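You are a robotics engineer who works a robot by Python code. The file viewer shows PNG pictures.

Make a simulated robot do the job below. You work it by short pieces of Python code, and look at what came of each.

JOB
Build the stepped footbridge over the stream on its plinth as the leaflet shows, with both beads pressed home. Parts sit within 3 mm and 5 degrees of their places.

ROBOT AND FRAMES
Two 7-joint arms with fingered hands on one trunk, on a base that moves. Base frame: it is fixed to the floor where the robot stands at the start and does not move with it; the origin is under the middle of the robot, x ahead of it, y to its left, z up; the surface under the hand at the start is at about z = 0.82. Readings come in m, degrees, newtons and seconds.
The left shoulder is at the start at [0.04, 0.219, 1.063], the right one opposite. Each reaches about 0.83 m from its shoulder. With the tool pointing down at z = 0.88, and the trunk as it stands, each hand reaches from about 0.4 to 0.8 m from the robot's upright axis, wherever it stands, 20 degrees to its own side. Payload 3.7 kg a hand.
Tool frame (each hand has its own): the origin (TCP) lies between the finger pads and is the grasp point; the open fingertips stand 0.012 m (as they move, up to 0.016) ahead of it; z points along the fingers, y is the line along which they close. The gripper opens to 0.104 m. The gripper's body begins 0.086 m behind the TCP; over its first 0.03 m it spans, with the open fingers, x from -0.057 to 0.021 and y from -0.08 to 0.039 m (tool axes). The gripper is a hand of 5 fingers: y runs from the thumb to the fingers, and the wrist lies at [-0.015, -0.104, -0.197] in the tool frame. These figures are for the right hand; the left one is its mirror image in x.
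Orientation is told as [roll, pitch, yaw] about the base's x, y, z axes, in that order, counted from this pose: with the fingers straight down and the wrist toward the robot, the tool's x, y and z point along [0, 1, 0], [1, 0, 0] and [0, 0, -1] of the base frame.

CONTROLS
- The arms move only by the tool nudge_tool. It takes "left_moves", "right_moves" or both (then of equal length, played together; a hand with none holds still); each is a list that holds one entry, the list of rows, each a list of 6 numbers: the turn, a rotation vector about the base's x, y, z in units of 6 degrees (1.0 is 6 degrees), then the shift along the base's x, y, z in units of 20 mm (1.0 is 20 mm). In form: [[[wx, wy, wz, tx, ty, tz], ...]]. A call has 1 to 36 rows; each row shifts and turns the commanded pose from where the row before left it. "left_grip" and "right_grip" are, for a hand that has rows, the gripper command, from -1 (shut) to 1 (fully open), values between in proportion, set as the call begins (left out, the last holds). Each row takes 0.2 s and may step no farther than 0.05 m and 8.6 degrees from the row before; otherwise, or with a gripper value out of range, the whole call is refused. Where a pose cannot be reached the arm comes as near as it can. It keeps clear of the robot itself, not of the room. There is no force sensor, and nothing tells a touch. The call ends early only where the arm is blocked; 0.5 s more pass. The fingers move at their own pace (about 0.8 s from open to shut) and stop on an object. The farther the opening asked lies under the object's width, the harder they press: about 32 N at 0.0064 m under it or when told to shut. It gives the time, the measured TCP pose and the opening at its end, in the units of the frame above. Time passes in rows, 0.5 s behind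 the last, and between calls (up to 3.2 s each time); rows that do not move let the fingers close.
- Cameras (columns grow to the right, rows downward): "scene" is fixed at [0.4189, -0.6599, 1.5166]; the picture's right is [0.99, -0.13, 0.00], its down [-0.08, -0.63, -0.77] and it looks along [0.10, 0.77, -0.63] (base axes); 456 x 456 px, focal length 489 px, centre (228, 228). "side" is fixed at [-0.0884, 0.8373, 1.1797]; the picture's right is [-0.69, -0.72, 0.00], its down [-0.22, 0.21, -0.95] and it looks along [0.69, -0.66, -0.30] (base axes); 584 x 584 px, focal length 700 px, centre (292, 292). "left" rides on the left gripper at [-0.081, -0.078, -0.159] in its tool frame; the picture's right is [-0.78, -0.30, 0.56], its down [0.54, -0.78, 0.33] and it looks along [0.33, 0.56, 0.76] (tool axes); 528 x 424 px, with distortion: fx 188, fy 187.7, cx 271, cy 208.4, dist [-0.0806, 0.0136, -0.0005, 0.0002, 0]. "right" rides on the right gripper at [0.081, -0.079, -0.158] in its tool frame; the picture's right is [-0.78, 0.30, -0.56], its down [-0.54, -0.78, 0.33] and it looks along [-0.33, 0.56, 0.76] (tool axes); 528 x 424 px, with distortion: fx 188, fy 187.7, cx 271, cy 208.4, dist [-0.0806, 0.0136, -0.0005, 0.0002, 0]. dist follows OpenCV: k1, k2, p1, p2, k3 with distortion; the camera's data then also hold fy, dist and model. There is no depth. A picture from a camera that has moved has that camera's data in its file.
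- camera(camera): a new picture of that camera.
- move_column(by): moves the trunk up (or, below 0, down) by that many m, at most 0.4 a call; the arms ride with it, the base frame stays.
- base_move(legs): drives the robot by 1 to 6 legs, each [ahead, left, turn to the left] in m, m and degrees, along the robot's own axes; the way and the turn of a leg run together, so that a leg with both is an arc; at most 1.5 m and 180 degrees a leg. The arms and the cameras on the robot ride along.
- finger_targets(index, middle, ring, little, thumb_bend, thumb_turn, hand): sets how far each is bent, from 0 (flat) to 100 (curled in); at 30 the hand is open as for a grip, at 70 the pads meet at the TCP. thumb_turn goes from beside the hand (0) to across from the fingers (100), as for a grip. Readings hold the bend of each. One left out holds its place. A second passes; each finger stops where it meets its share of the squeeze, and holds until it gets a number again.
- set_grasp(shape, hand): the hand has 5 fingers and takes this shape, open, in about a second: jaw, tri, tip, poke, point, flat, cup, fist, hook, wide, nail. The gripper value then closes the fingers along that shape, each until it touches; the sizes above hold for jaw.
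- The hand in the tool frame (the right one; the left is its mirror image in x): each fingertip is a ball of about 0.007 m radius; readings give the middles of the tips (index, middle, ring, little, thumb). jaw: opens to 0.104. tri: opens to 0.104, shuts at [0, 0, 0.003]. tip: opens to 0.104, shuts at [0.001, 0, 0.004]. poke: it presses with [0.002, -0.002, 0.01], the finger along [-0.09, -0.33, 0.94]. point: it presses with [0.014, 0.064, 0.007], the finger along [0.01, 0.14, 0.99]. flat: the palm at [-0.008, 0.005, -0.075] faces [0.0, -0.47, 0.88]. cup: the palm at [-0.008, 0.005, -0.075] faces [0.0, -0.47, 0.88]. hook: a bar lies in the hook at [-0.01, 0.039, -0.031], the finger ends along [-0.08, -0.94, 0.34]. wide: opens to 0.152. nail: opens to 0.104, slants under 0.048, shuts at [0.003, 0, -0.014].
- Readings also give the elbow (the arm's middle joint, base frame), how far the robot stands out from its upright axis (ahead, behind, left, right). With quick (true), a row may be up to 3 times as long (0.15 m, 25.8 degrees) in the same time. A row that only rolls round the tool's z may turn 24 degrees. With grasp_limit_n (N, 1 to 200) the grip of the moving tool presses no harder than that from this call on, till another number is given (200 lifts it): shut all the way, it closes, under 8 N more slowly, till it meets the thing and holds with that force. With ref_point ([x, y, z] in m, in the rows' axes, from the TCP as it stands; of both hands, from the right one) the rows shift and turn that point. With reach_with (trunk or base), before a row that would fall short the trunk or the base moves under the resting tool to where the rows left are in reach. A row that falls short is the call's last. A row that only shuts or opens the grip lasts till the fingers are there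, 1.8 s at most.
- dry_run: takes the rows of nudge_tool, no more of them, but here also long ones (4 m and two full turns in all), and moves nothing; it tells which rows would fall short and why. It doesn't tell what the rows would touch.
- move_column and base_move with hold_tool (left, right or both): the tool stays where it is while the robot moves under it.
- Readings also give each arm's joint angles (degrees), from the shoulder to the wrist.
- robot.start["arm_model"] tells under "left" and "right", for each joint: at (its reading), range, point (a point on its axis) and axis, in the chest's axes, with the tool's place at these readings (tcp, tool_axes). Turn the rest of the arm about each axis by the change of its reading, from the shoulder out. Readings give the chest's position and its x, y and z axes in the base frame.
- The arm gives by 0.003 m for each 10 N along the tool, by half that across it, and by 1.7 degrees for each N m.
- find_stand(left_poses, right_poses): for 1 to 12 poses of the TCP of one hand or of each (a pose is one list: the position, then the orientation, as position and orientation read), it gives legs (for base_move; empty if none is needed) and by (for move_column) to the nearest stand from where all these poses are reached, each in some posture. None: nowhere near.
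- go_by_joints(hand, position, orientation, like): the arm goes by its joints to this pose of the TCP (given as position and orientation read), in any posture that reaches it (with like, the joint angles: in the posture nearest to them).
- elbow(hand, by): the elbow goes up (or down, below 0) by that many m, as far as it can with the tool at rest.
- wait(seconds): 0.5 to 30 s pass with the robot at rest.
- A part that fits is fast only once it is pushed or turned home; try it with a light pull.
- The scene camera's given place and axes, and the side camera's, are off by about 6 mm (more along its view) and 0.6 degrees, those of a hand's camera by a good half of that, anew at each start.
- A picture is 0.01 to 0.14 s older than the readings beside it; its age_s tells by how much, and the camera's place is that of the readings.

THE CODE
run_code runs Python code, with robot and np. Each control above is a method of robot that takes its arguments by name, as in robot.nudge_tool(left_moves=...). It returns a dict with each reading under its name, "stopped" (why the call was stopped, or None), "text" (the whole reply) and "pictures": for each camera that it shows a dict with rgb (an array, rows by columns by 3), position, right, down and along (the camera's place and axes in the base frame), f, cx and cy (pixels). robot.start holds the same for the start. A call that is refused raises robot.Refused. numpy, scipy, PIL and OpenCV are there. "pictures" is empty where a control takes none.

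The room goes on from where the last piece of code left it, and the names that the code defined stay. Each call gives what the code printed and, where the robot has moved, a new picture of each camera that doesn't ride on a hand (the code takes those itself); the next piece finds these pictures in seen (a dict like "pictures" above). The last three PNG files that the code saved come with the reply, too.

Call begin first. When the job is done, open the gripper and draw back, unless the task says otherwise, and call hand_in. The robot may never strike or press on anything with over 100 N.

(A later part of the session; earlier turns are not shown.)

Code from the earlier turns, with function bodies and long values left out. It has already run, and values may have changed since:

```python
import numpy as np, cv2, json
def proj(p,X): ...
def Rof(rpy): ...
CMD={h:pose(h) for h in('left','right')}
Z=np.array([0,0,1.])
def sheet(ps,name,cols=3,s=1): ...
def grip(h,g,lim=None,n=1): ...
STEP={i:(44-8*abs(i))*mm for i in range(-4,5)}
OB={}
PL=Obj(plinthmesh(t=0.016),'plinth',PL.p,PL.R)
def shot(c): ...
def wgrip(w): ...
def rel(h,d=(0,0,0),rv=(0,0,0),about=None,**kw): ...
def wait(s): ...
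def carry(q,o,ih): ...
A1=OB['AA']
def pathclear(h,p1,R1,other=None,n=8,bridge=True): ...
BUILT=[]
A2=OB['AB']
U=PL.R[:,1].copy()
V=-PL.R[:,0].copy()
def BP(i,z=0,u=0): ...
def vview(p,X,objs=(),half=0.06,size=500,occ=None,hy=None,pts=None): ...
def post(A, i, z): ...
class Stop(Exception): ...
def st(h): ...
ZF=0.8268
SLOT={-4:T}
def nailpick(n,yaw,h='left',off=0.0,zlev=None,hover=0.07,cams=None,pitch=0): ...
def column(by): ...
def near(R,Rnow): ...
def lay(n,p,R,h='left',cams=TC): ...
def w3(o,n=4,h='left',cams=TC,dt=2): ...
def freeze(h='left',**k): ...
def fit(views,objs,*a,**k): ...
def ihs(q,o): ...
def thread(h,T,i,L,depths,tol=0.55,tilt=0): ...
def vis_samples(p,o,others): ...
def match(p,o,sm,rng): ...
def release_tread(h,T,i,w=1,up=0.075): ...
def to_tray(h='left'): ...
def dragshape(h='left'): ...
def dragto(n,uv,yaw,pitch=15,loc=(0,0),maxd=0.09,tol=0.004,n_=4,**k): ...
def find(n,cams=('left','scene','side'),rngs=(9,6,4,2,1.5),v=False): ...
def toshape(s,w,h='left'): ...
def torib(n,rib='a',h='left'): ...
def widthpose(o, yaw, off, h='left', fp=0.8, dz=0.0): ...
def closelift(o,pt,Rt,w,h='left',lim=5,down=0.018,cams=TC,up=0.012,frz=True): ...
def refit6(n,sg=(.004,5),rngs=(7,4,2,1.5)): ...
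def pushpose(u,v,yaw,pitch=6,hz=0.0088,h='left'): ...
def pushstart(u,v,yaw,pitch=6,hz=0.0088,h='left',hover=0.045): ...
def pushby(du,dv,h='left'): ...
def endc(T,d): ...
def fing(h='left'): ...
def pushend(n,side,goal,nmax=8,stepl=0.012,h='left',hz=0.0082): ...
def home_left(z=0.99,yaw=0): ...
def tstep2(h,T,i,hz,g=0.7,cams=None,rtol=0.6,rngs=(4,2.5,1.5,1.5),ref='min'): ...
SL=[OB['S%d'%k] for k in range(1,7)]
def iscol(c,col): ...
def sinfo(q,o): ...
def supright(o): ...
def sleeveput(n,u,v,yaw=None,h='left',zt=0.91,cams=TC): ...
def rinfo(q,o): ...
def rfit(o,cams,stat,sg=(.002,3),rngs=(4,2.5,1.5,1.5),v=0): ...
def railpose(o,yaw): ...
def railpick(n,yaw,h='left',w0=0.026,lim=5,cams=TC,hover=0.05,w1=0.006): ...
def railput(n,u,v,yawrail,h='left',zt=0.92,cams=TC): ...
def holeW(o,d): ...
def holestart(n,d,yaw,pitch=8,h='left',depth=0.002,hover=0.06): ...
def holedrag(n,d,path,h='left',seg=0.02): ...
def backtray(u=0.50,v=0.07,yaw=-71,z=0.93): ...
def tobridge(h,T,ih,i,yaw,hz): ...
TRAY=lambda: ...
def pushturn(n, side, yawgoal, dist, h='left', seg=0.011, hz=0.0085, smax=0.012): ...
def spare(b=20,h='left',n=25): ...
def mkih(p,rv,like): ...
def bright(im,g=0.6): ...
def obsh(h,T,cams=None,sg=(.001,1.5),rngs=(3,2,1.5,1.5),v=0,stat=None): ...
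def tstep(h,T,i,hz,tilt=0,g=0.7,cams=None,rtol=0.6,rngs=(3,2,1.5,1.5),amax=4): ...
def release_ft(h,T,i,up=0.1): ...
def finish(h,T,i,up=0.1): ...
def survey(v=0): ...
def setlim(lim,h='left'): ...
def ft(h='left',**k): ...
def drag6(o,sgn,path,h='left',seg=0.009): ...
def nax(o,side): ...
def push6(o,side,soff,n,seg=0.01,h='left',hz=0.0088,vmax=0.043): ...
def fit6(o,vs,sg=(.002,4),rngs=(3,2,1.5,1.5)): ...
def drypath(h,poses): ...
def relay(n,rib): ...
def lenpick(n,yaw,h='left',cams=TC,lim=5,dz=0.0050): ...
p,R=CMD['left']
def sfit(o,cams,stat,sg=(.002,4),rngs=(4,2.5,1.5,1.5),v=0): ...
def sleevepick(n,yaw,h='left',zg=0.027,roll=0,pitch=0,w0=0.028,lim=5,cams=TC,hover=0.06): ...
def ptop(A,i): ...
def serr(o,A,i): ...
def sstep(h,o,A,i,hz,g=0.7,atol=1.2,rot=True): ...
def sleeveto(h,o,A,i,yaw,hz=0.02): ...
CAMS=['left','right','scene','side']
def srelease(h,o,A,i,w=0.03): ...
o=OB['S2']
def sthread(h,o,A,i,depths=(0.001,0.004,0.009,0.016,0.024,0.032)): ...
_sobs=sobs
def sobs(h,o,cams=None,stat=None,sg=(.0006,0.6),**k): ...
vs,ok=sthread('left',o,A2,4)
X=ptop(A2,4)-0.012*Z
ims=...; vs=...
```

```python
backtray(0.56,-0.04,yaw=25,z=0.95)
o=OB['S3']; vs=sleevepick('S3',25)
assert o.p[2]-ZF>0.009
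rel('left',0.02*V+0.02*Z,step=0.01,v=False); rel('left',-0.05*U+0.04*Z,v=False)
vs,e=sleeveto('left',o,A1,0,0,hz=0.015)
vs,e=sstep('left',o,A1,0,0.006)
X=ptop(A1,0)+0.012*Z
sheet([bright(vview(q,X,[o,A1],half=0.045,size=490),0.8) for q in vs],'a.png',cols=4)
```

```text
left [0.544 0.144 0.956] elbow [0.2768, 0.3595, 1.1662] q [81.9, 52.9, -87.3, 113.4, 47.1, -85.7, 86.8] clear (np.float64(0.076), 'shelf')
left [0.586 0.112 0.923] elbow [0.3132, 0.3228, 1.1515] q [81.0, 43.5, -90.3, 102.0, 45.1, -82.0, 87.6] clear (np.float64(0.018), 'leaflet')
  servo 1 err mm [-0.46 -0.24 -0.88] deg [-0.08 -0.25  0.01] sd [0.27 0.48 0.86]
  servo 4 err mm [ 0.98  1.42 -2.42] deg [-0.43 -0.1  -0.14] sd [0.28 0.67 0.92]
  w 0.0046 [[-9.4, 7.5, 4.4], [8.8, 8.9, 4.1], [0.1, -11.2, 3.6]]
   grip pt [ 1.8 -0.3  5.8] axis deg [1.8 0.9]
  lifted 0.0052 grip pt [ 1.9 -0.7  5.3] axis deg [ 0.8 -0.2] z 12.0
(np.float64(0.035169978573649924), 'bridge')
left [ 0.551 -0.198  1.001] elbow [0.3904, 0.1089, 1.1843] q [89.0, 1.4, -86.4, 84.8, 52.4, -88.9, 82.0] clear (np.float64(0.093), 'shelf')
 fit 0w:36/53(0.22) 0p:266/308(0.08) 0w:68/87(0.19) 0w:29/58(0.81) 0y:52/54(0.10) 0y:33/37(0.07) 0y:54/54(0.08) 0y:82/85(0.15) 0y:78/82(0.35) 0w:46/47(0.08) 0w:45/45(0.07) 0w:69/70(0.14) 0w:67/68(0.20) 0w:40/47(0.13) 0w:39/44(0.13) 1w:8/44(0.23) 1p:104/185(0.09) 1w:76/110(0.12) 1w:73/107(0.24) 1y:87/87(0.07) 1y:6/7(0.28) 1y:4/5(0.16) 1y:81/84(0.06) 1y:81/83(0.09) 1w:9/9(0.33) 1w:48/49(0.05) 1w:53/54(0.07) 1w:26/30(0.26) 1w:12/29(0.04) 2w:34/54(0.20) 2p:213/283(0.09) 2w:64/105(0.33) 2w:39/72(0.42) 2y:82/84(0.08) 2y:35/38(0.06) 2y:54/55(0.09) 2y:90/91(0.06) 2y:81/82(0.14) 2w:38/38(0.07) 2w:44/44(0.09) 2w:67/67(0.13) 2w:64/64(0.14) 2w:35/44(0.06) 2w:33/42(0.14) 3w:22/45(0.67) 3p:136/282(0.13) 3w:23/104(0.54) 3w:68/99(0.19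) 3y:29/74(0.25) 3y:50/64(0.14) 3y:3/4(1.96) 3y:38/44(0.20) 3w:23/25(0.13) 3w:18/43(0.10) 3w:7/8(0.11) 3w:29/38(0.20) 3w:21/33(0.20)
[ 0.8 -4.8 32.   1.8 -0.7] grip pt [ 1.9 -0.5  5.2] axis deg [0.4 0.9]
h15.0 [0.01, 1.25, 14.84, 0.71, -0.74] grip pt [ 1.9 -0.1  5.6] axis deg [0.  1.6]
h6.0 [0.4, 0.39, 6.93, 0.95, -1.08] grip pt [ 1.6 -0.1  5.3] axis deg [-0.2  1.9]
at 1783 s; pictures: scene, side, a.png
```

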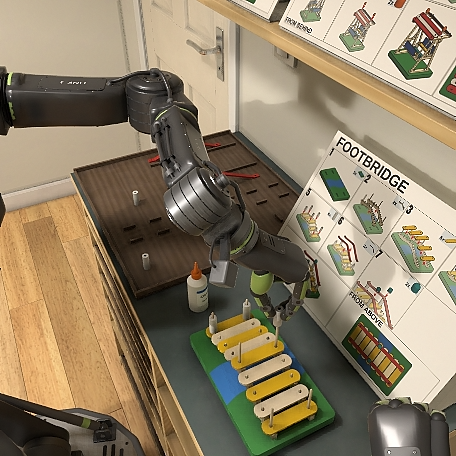

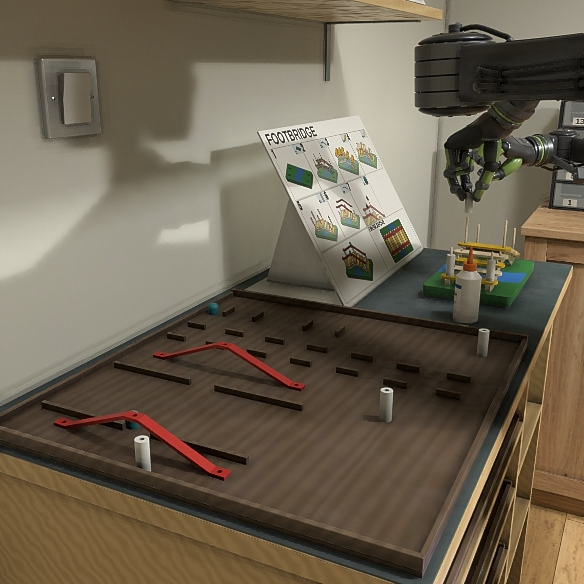

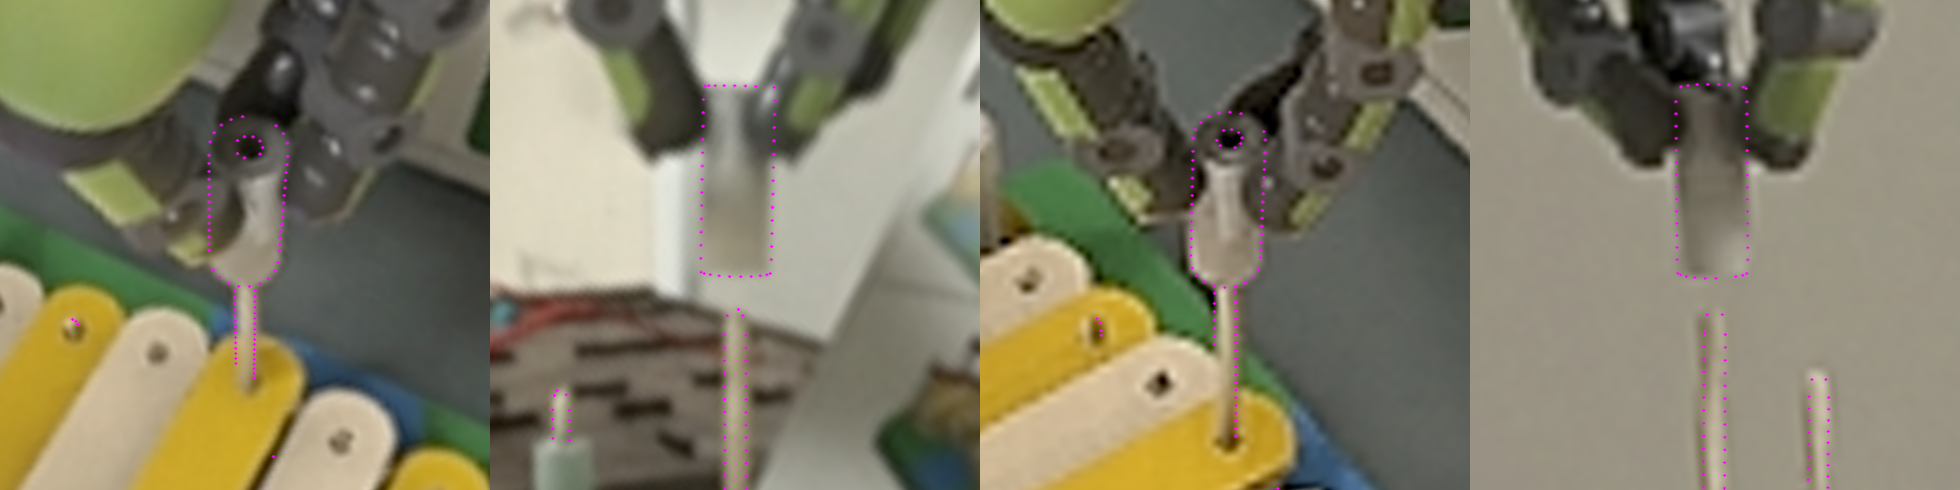

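```python
vs,ok=sthread('left',o,A1,0); X=ptop(A1,0)-0.012*Z
assert ok
vs=srelease('left',o,A1,0); ims=[bright(vview(q,X,[o],half=0.045,size=490),0.8) for q in vs]
backtray(0.42,0.0,yaw=-71,z=0.95)
o=OB['S5']; p=o.p+0.09*Z; print(drypath('left',[(p,Rof([0,0,-71])),(p-0.06*Z,Rof([0,0,-71]))]), pathclear('left',p,Rof([0,0,-71])))
sheet(ims,'a.png',cols=4)
```

```text
h2.0 [-0.16, 0.81, 1.58, 1.19, -1.12] grip pt [1.9 0.2 6.1] axis deg [-0.2  2.1]
h2.0 [0.5, 0.9, 0.81, 1.41, -1.25] grip pt [2.  0.3 6.5] axis deg [-0.2  2.4]
h2.0 [0.44, 0.34, 1.0, 1.38, -1.27] grip pt [2.1 0.4 6.8] axis deg [-0.3  2.4]
h-1.0 [0.05, -0.2, 0.67, 1.48, -1.1] grip pt [2.3 0.6 6.7] axis deg [-0.1  2.4]
h-4.0 [-0.52, -0.8, -0.85, 0.82, -0.98] grip pt [1.9 0.1 5.4] axis deg [-0.2  1.8]
LAG
Traceback (most recent call last):
  File "code186", line 2, in <module>
    assert ok
           ^^
AssertionError
at 1785 s; pictures: scene, side
```

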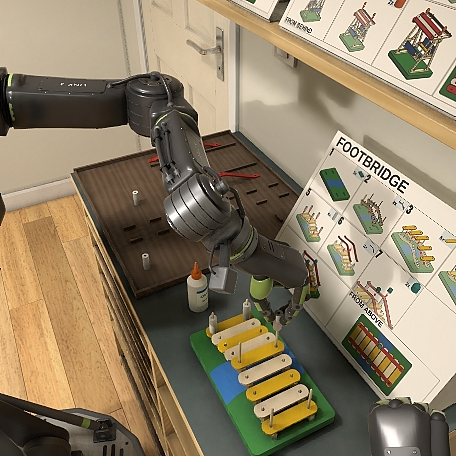

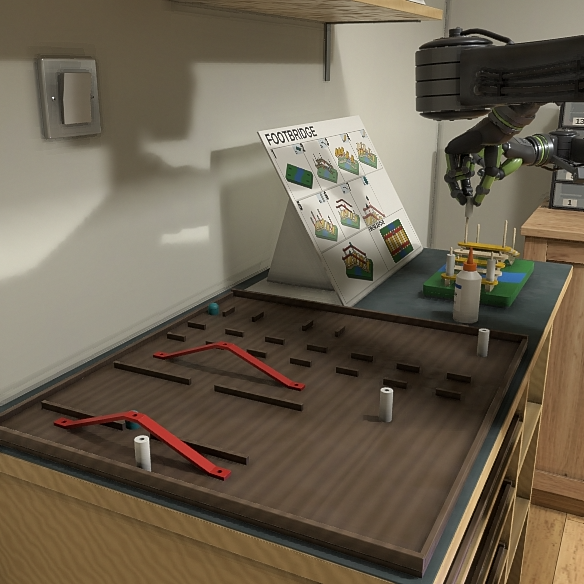

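```python
vs=sobs('left',o,sg=(.001,1.5),v=1); print(serr(o,A1,0).round(2),*sinfo(vs[0],o)); X=ptop(A1,0)+0.008*Z
sheet([bright(vview(q,X,[o,A1],half=0.035,size=490),0.8) for q in vs]+[bright(vview(q,X,[],half=0.035,size=490),0.8) for q in vs],'a.png',cols=4)
```

```text
fit 0w:29/53(0.10) 0p:265/292(0.12) 0w:66/78(0.24) 0w:38/61(0.43) 0y:52/52(0.08) 0y:35/37(0.08) 0y:54/54(0.09) 0y:83/87(0.21) 0y:77/81(0.33) 0w:46/47(0.05) 0w:48/48(0.08) 0w:64/65(0.08) 0w:64/65(0.23) 0w:40/45(0.12) 0w:34/45(0.08) 1w:16/44(0.60) 1p:106/183(0.07) 1w:76/107(0.21) 1w:74/107(0.24) 1y:87/87(0.06) 1y:6/7(0.21) 1y:4/5(0.33) 1y:81/83(0.06) 1y:77/84(0.07) 1w:9/9(0.31) 1w:48/48(0.06) 1w:54/54(0.05) 1w:24/30(0.29) 1w:13/29(0.08) 2w:30/53(0.18) 2p:192/278(0.09) 2w:55/95(0.38) 2w:42/72(0.28) 2y:83/84(0.11) 2y:35/38(0.05) 2y:54/55(0.08) 2y:89/91(0.07) 2y:81/82(0.15) 2w:38/38(0.07) 2w:44/44(0.07) 2w:67/67(0.11) 2w:64/64(0.12) 2w:34/43(0.14) 2w:34/42(0.13) 3w:17/45(0.94) 3p:142/282(0.13) 3w:22/102(1.14) 3w:73/99(0.16) 3y:29/74(0.20) 3y:49/64(0.15) 3y:3/4(2.00) 3y:38/44(0.19) 3w:22/25(0.09) 3w:19/43(0.08) 3w:7/8(0.10) 3w:30/38(0.19) 3w:21/33(0.15)
[-0.71 -1.06 -0.15  0.09 -1.09] grip pt [ 1.4 -0.3  4.7] axis deg [-0.5  1.2]
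at 1785 s; pictures: a.png
```

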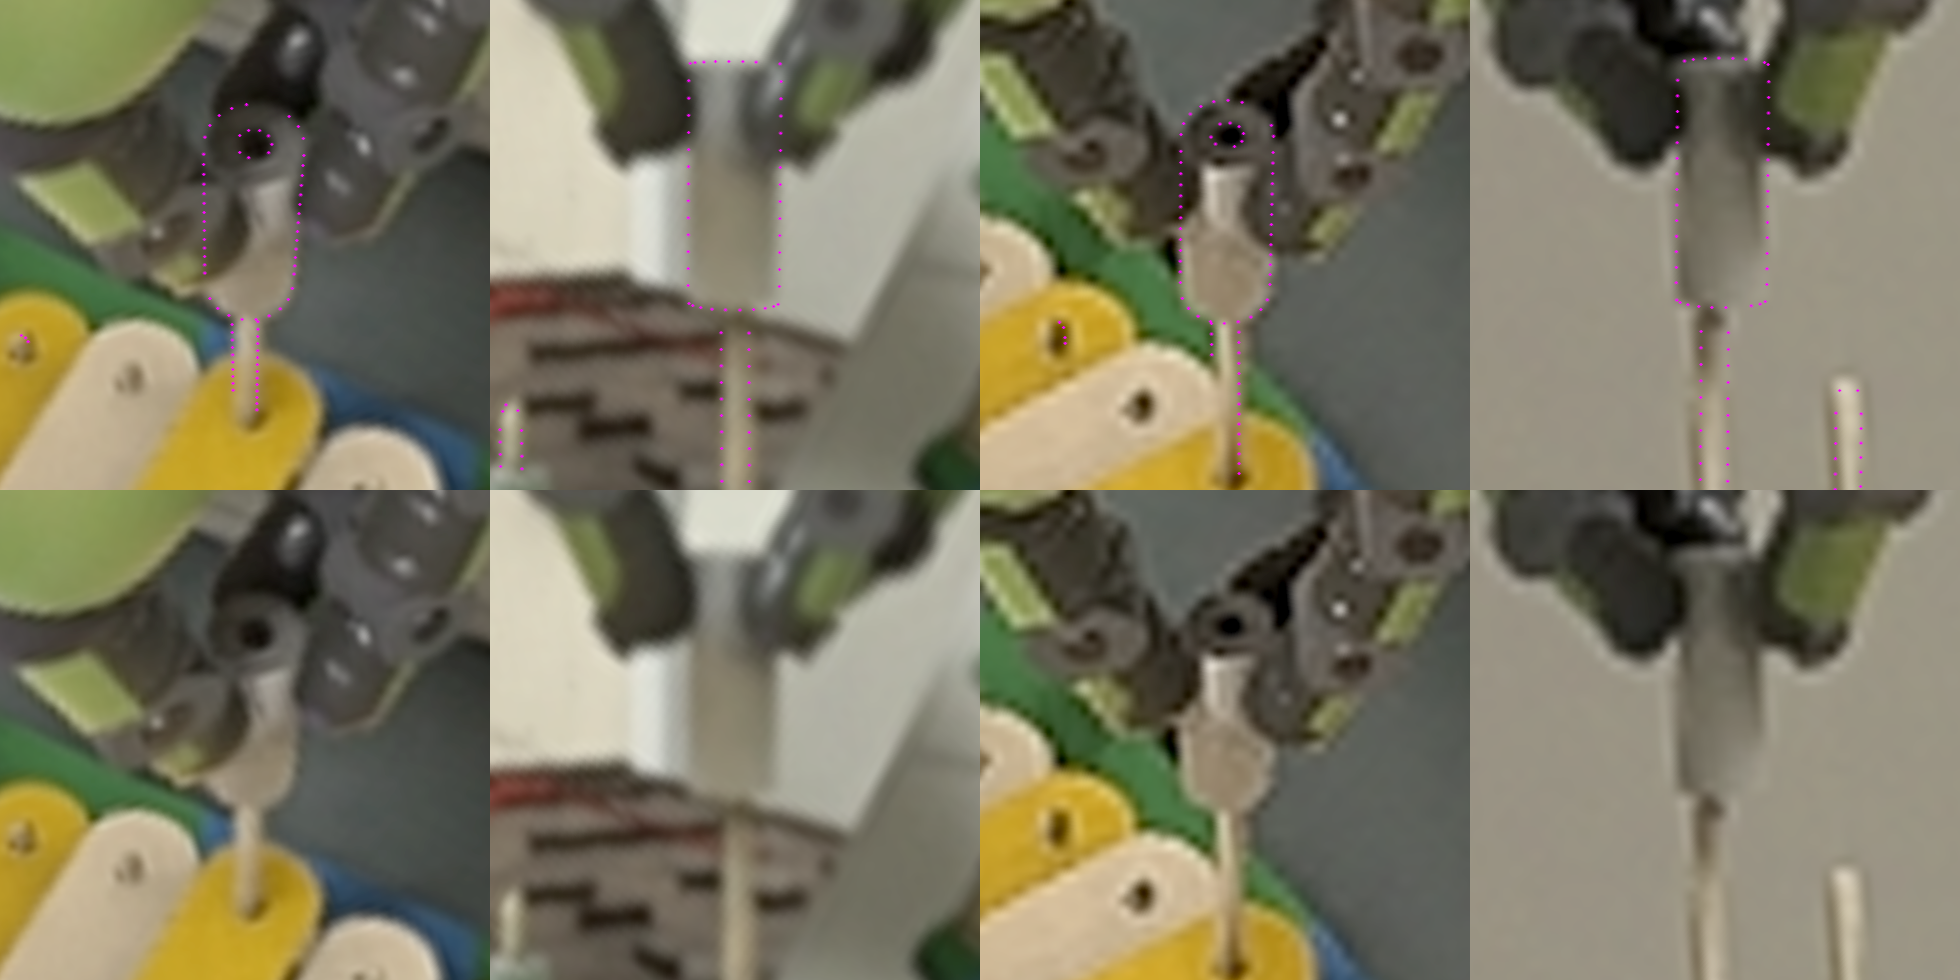

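```python
rel('left',(0,0,0.0065),step=0.003,v=False)
def refit_bridge(h,o,v=0):
    vs=[shot(c) for c in CAMS]; vs[0]['sig']=(0.0015,0.25); carry(vs[0],o,o.ih)
    fr={A1:[.0004]*3+[.7,.15,.15],A2:[.0004]*3+[.7,.15,.15]}
    for t in BUILT:
        if t not in(A1,A2): fr[t]=[.0006]*3+[.7,.7,.7]
    fit(vs,[PL]+BUILT,fr,v=v,rngs=(3,2,1.5,1.5),occ=[o])
    for A in(A2,A1): print('arch',[((post(A,i,z)-BP(i,z,0))@np.c_[U,V]*1000).round(1).tolist() for i,z in((-4,0),(4,0),(0,0.094))],'z',round((A.p[2]-PL.p[2])*1000,2))
    return vs
vs=refit_bridge('left',o,1)
vs=sobs('left',o,sg=(.001,1.5)); print(serr(o,A1,0).round(2),*sinfo(vs[0],o))
vs=sobs('left',o,sg=(.001,1.5)); print(serr(o,A1,0).round(2),*sinfo(vs[0],o))
sheet([bright(vview(q,X,[o,A1],half=0.035,size=490),0.8) for q in vs]+[bright(vview(q,X,[],half=0.035,size=490),0.8) for q in vs],'a.png',cols=4)
```

```text
fit 0p:259/294(0.12) 0w:66/80(0.20) 0w:40/61(0.20) 0y:52/52(0.05) 0y:36/37(0.10) 0y:53/54(0.12) 0y:81/85(0.09) 0y:78/81(0.24) 0w:45/46(0.07) 0w:46/46(0.05) 0w:64/65(0.06) 0w:62/63(0.23) 0w:36/44(0.15) 0w:35/44(0.10) 1p:98/180(0.09) 1w:76/112(0.13) 1w:72/107(0.21) 1y:86/86(0.07) 1y:6/7(0.10) 1y:5/6(0.29) 1y:81/83(0.05) 1y:78/83(0.10) 1w:9/9(0.27) 1w:48/48(0.07) 1w:52/53(0.06) 1w:25/30(0.29) 1w:14/31(0.09) 2p:198/275(0.09) 2w:57/99(0.32) 2w:42/75(0.44) 2y:83/84(0.15) 2y:34/37(0.05) 2y:52/53(0.07) 2y:87/89(0.10) 2y:80/82(0.11) 2w:37/37(0.06) 2w:43/43(0.07) 2w:65/65(0.15) 2w:63/63(0.12) 2w:32/43(0.13) 2w:34/43(0.13) 3p:136/283(0.12) 3w:20/104(0.71) 3w:69/100(0.25) 3y:29/74(0.16) 3y:48/61(0.14) 3y:39/45(0.21) 3w:24/26(0.07) 3w:21/44(0.14) 3w:7/8(0.10) 3w:25/34(0.14) 3w:20/34(0.11)
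arch [[-32.2, -0.1], [-32.3, -0.1], [-32.8, -0.2]] z -0.05
arch [[31.7, 0.5], [31.2, 0.5], [31.2, 0.4]] z -0.09
[-1.04 -0.82  2.45  0.26 -1.31] grip pt [ 1.4 -0.3  5.3] axis deg [-0.6  1.5]
[-0.98 -0.74  2.21  0.37 -1.28] grip pt [ 1.5 -0.2  5.5] axis deg [-0.5  1.6]
at 1786 s; pictures: scene, side, a.png
```

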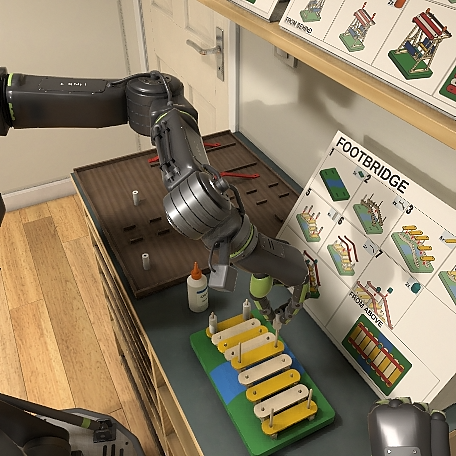

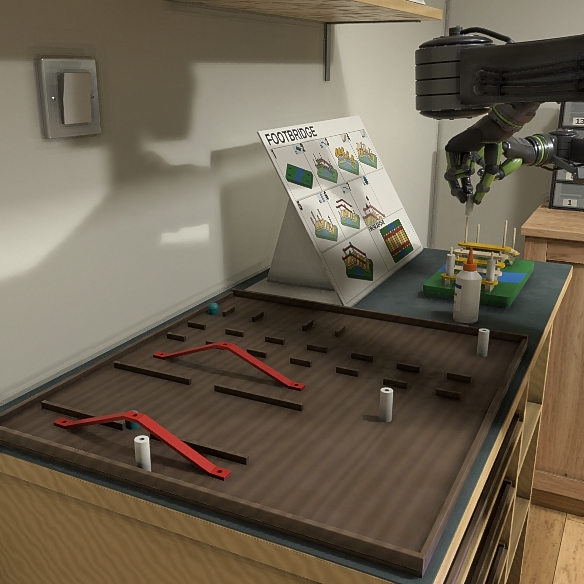

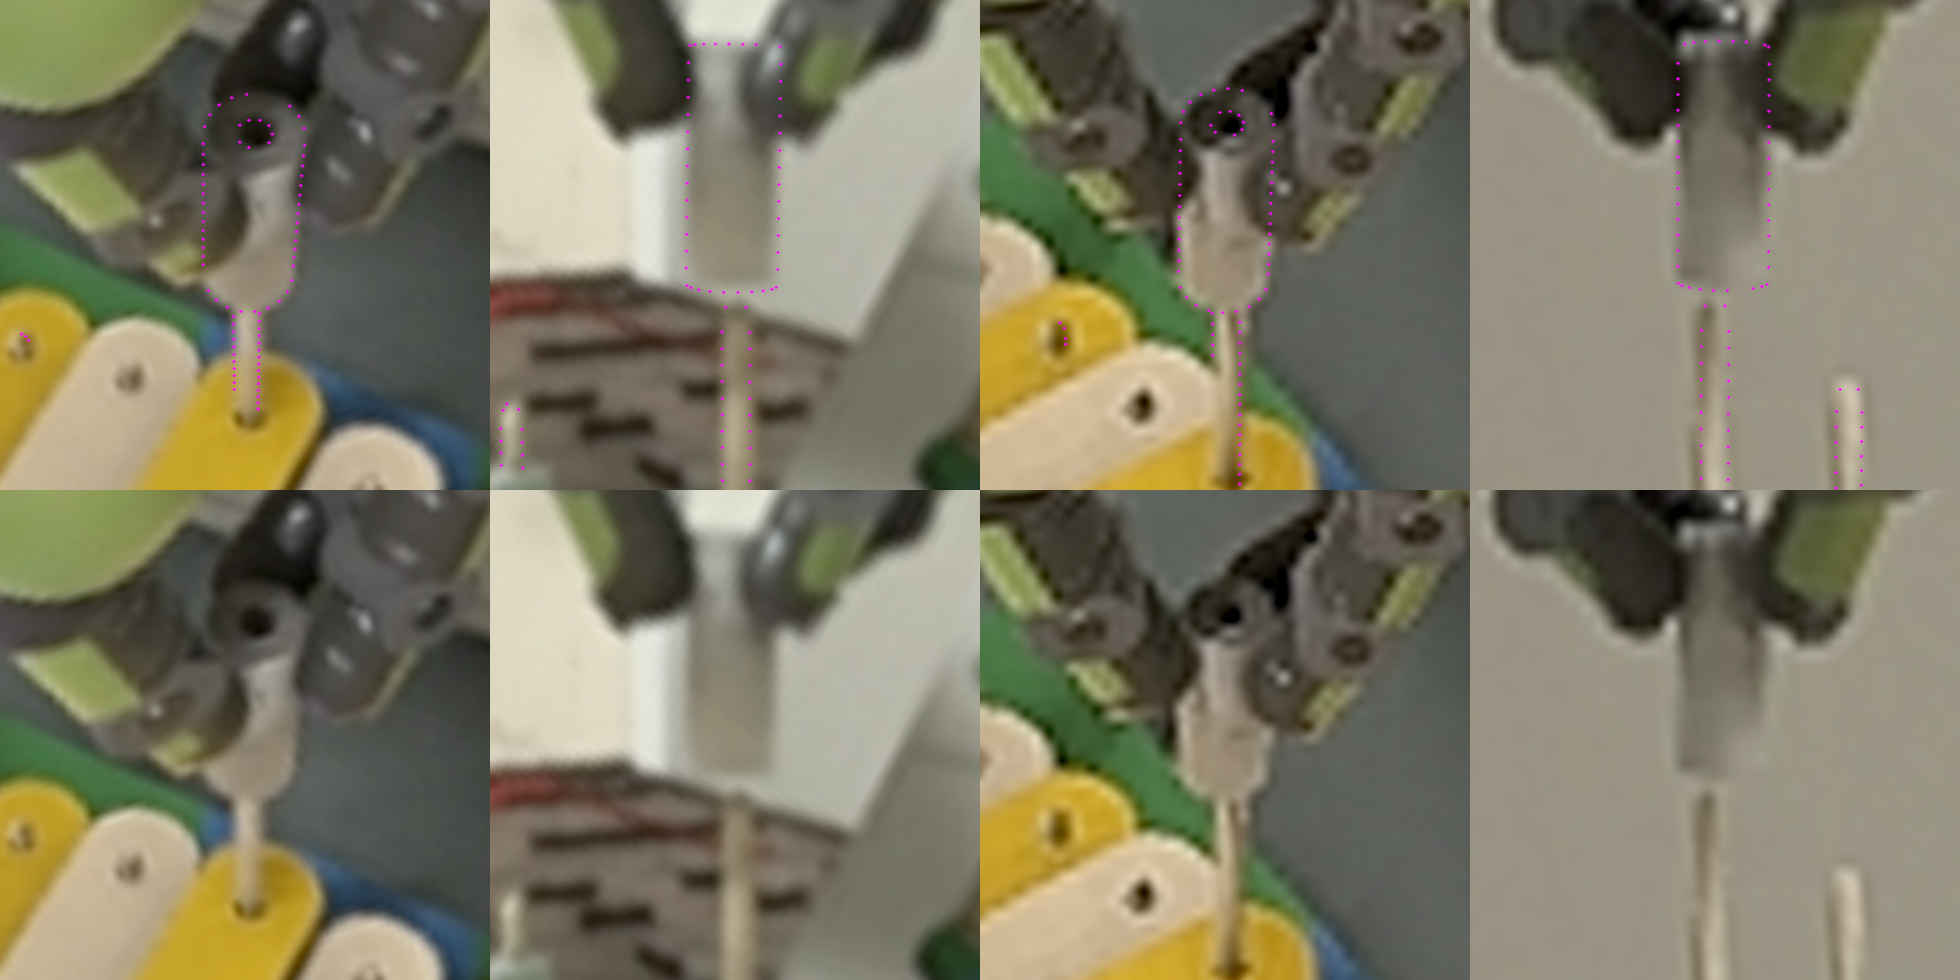

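```python
sm=vis_samples(vs[1],o,[o]+BUILT+[PL]); print(sm.shape); print(np.round(sm[[0,5,12,20,30,-1]],4))
r=match(vs[1],o,sm,2); print(type(r),[np.shape(x) for x in r]); ok_,uv_,n_,w_=r
print(np.c_[ok_,uv_,n_,w_,proj(vs[1],o.W(sm[:,:3]))][[0,5,12,20,30,-1]].round(2))
print(w_[ok_].round(2))
r=match(vs[1],SLOT[-4],vis_samples(vs[1],SLOT[-4],BUILT),2); print(r[3][r[0]][:20].round(2))
```

```text
(44, 15)
[[ 0.0063  0.001   0.     -0.1564  0.9877  0.      0.9877  0.1564 -1.      0.      0.      0.      0.      1.      0.    ]
 [ 0.0062  0.002   0.0121  0.      0.      1.      1.8787  0.6104  0.      0.      0.      0.      0.      1.      0.    ]
 [ 0.0062  0.002   0.0292  0.      0.      1.      1.8787  0.6104  0.      0.      0.      0.      0.      1.      0.    ]
 [-0.0062 -0.002   0.017   0.      0.      1.     -1.8787 -0.6104  0.      0.      0.      0.      0.      1.      0.    ]
 [-0.001  -0.0063  0.      0.9877 -0.1564  0.     -0.1564 -0.9877 -1.      0.      0.      0.      0.      1.      0.    ]
 [ 0.0063 -0.001   0.     -0.1564 -0.9877  0.      0.9877 -0.1564 -1.      0.      0.      0.      0.      1.      0.    ]]
<class 'tuple'> [(44,), (44, 2), (44, 2), (44,)]
[[  0.   175.17 125.43  -0.29   0.96   0.69 174.73 126.87]
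 [  0.   181.51 121.02   0.48   0.88   0.3  182.46 122.78]
 [  1.   192.94 116.75   0.47   0.88   0.93 193.09 117.04]
 [  0.   180.91 113.94  -0.48  -0.88   0.2  179.96 112.18]
 [  1.   169.27 121.2   -0.87   0.49   1.   170.07 120.75]
 [  0.   175.59 125.06  -0.66   0.75   0.45 174.27 126.55]]
[0.25 0.93 1.   1.   1.   1.   1.   1.   1.   1.   1.   1.   1.  ]
[1. 1. 1. 1. 1. 1. 1. 1. 1. 1. 1. 1. 1. 1. 1. 1. 1. 1. 1. 1.]
at 1786 s; pictures: none, as the robot has not moved
```

```python
_match=match
from scipy.ndimage import gaussian_filter1d
def gmatch(p,uv0,n,rng,thr=3.0):
    img=np.asarray(p['rgb']).astype(np.float32); ds=np.arange(-rng-2.5,rng+2.51,0.25); tt=np.c_[-n[:,1],n[:,0]]
    prof=0
    for k in(-0.8,0,0.8):
        P_=(uv0[:,None,:]+ds[None,:,None]*n[:,None,:]+k*tt[:,None,:]+OFFPX).astype(np.float32)
        prof=prof+cv2.remap(img,P_[...,0],P_[...,1],cv2.INTER_CUBIC,borderMode=cv2.BORDER_REPLICATE)/3
    g=np.sqrt((gaussian_filter1d(prof,2.2,axis=1,order=1)**2).mean(2))*4
    sc=g*np.exp(-0.5*(ds/(rng*0.9))**2)[None]; pk=np.zeros_like(g,bool); pk[:,1:-1]=(g[:,1:-1]>=g[:,:-2])&(g[:,1:-1]>=g[:,2:]); pk&=(np.abs(ds)<=rng)[None]
    j=np.clip(np.argmax(sc*pk,1),1,len(ds)-2); r=np.arange(len(j)); a,b,c=g[r,j-1],g[r,j],g[r,j+1]
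    d=ds[j]+0.25*np.clip(0.5*(a-c)/(a-2*b+c-1e-9),-1,1); ok=pk[r,j]&(b>thr)
    return ok,uv0+d[:,None]*n,np.clip(b/8,0.3,1)
OFFPX=0.0
def match(p,o,sm,rng):
    ok,uv,n,w=_match(p,o,sm,rng)
    zmax=getattr(o,'gz',None)
    if zmax is None or len(sm)==0: return ok,uv,n,w
    uv0=proj(p,o.W(sm[:,:3])); low=sm[:,2]<zmax; ok2,uv2_,w2=gmatch(p,uv0,n,rng)
    hole=np.linalg.norm(sm[:,:2],axis=1)<0.003
    ok=np.where(low,ok2,ok&hole); uv=np.where(low[:,None],uv2_,uv); w=np.where(low,w2,w); return ok,uv,n,w
# check the pixel convention on a seated yellow tread
for q in vs:
    t=SLOT[-4] if q is not vs[3] else SLOT[4]; sm=vis_samples(q,t,BUILT); ok_,uv_,n_,w_=_match(q,t,sm,2); uv0=proj(q,t.W(sm[:,:3])); k2,u2,_=gmatch(q,uv0,n_,2); m=ok_&k2
    d=np.einsum('ij,ij->i',u2-uv_,n_)[m]; print(np.linalg.lstsq(np.c_[n_[m],np.ones(m.sum())],d,rcond=None)[0].round(2),np.median(np.abs(d)).round(2))
o.gz=0.019
for k in range(2):
    vs=sobs('left',o,sg=(.0015,1.5),v=k); print(serr(o,A1,0).round(2),*sinfo(vs[0],o))
sheet([bright(vview(q,X,[o,A1],half=0.035,size=490),0.8) for q in vs],'a.png',cols=4)
```

```text
[-0.05 -0.19 -0.13] 0.01
[-0.04 -0.02 -0.02] 0.04
[ 0.16 -0.3  -0.19] 0.03
[ 0.29 -0.43 -0.19] 0.07
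[-1.13 -0.71  2.71  0.1  -1.43] grip pt [ 1.4 -0.4  5.1] axis deg [-0.7  1.4]
 fit 0w:29/53(0.24) 0p:258/293(0.13) 0w:66/80(0.19) 0w:39/60(0.22) 0y:52/52(0.06) 0y:35/37(0.10) 0y:53/54(0.09) 0y:81/85(0.07) 0y:78/81(0.27) 0w:45/46(0.08) 0w:46/46(0.05) 0w:64/65(0.07) 0w:62/63(0.23) 0w:36/43(0.14) 0w:36/44(0.11) 1w:24/44(0.25) 1p:104/180(0.09) 1w:79/112(0.13) 1w:69/103(0.21) 1y:86/86(0.07) 1y:6/7(0.10) 1y:4/5(0.22) 1y:81/83(0.05) 1y:79/83(0.09) 1w:9/9(0.26) 1w:48/48(0.07) 1w:52/53(0.06) 1w:24/30(0.28) 1w:14/30(0.07) 2w:29/53(0.09) 2p:200/277(0.09) 2w:58/99(0.34) 2w:42/75(0.44) 2y:83/84(0.13) 2y:35/37(0.06) 2y:53/54(0.08) 2y:87/89(0.10) 2y:80/82(0.11) 2w:37/37(0.07) 2w:43/43(0.07) 2w:65/65(0.14) 2w:63/63(0.10) 2w:29/42(0.12) 2w:34/43(0.13) 3w:25/45(0.19) 3p:140/283(0.13) 3w:19/104(0.75) 3w:70/99(0.22) 3y:30/74(0.15) 3y:49/62(0.13) 3y:39/45(0.20) 3w:23/26(0.06) 3w:21/44(0.14) 3w:7/8(0.13) 3w:30/38(0.16) 3w:22/34(0.13)
[-1.12 -0.71  2.72  0.05 -1.45] grip pt [ 1.4 -0.5  5. ] axis deg [-0.8  1.4]
at 1786 s; pictures: a.png
```

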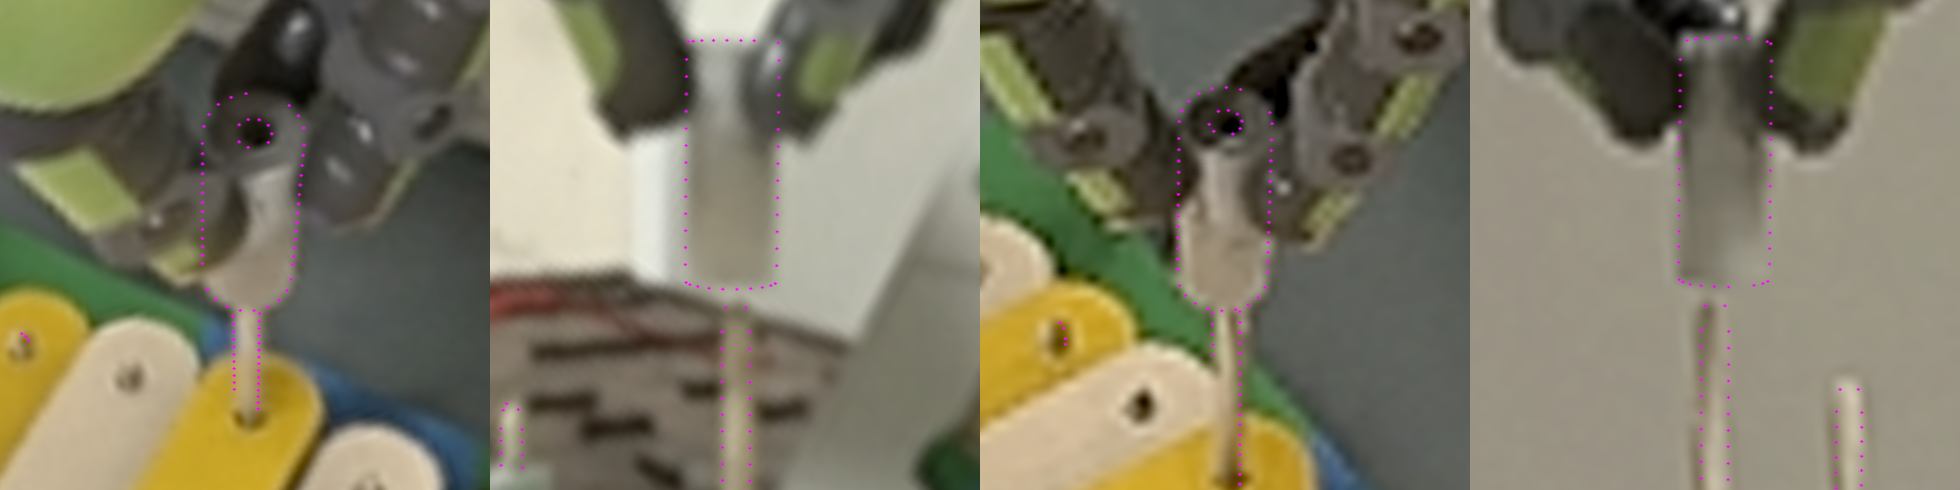

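```python
for s in SL:
    if s not in BUILT: s.gz=0.019
def sthread(h,o,A,i,depths=(0.006,0.011,0.018,0.025,0.032)):
    for tr in range(5):
        for k in range(10):
            vs,e=sstep(h,o,A,i,0.0015,atol=2.5,g=0.6)
            if np.linalg.norm(e[:2])<0.55: break
        else: raise Stop('not aligned')
        vs,e=sstep(h,o,A,i,-0.003,rot=False,g=0.5)
        if e[2]<-1.3: break
        print('on the tip, again'); rel(h,(0,0,0.0045),v=False); vs=sobs(h,o)
    else: return vs,False
    for dd in depths:
        vs,e=sstep(h,o,A,i,-dd,rot=False)
        if e[2]>-dd*1000+2.6: print('LAG'); return vs,False
    return vs,True
vs,ok=sthread('left',o,A1,0); X=ptop(A1,0)-0.012*Z
ims=[bright(vview(q,X,[o],half=0.045,size=490),0.8) for q in vs]
if ok:
    o.gz=None; vs=srelease('left',o,A1,0); ims+=[bright(vview(q,X,[o],half=0.045,size=490),0.8) for q in vs]
sheet(ims,'a.png',cols=4)
```

```text
h1.5 [-0.31, -0.16, 2.44, 0.31, -1.5] grip pt [ 1.4 -0.4  4.9] axis deg [-0.7  1.6]
h-3.0 [-0.61, 0.35, -5.26, 0.52, -1.57] grip pt [ 1.2 -0.2  4.9] axis deg [-0.7  1.7]
h-6.0 [0.11, 0.02, -3.26, 0.53, -1.5] grip pt [ 1.3 -0.3  4.8] axis deg [-0.6  1.8]
LAG
at 1788 s; pictures: scene, side, a.png
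```

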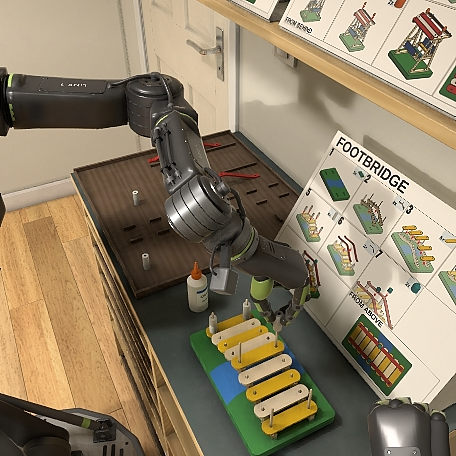

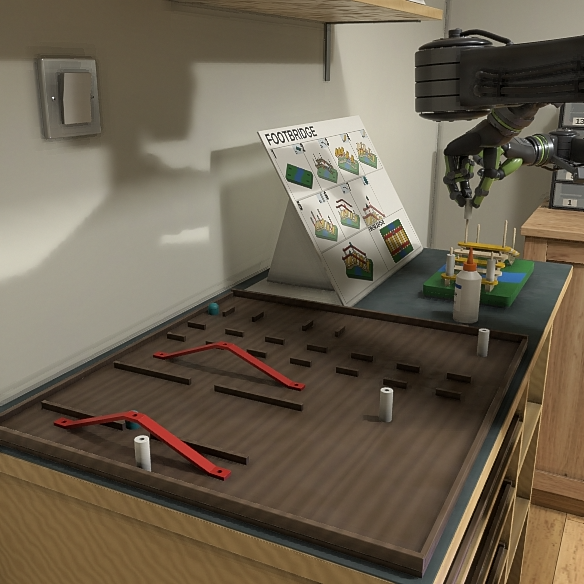

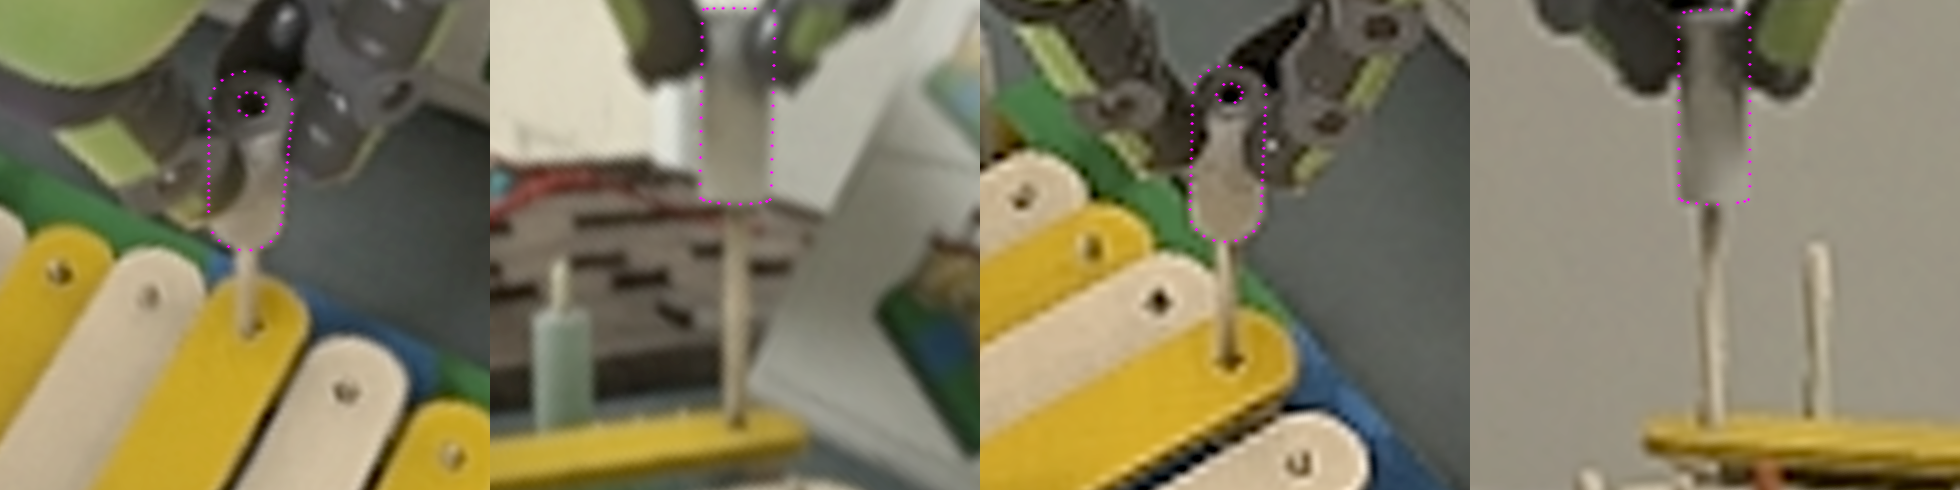

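```python
def sdown(h,o,A,i,depths=(0.009,0.016,0.024,0.032)):
    last=serr(o,A,i)[2]
    for dd in depths:
        vs,e=sstep(h,o,A,i,-dd,rot=False)
        if e[2]>-dd*1000+3.6: print('LAG'); return vs,False
    return vs,True
def sthread(h,o,A,i):
    for tr in range(5):
        for k in range(10):
            vs,e=sstep(h,o,A,i,0.002,atol=2.5,g=0.6)
            if np.linalg.norm(e[:2])<0.55 and e[2]>0.3: break
        else: raise Stop('not aligned')
        vs,e=sstep(h,o,A,i,-0.0035,rot=False,g=0.5)
        if e[2]<-1.3: break
        print('on the tip, again'); rel(h,(0,0,0.0055),v=False); vs=sobs(h,o)
    else: return vs,False
    return sdown(h,o,A,i)
vs,ok=sdown('left',o,A1,0)
ims=[bright(vview(q,X,[o],half=0.045,size=490),0.8) for q in vs]
if ok:
    o.gz=None; vs=srelease('left',o,A1,0); ims+=[bright(vview(q,X,[o],half=0.045,size=490),0.8) for q in vs]
    backtray(0.42,0.0,yaw=-71,z=0.95)
    o=OB['S5']; p=o.p+0.09*Z; print(drypath('left',[(p,Rof([0,0,-71])),(p-0.06*Z,Rof([0,0,-71]))]), pathclear('left',p,Rof([0,0,-71])))
sheet(ims,'a.png',cols=4)
```

```text
h-9.0 [0.81, -0.3, -8.96, 0.71, -1.87] grip pt [ 1.3 -0.3  4.8] axis deg [-0.9  2.1]
h-16.0 [-0.37, 0.13, -16.94, 0.66, -1.62] grip pt [ 1.2 -0.1  4.9] axis deg [-0.7  2. ]
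h-24.0 [-0.01, 0.18, -23.79, 0.62, -1.7] grip pt [ 1.3 -0.   5.1] axis deg [-0.8  2. ]
h-32.0 [-0.25, -0.27, -31.09, 0.89, -1.63] grip pt [ 1.2 -0.2  4.7] axis deg [-0.7  2.1]
seated: xy [-0.28 -1.08] gap over tread 0.32 axis [0.3 0.6]
left [0.397 0.135 0.955] elbow [0.1529, 0.4266, 1.1835] q [79.2, 78.8, -86.6, 122.5, 104.6, -53.3, -35.1] clear (np.float64(0.075), 'tray')
every row is in reach (np.float64(0.03667743043171881), 'tray')
at 1803 s; pictures: scene, side, a.png
```

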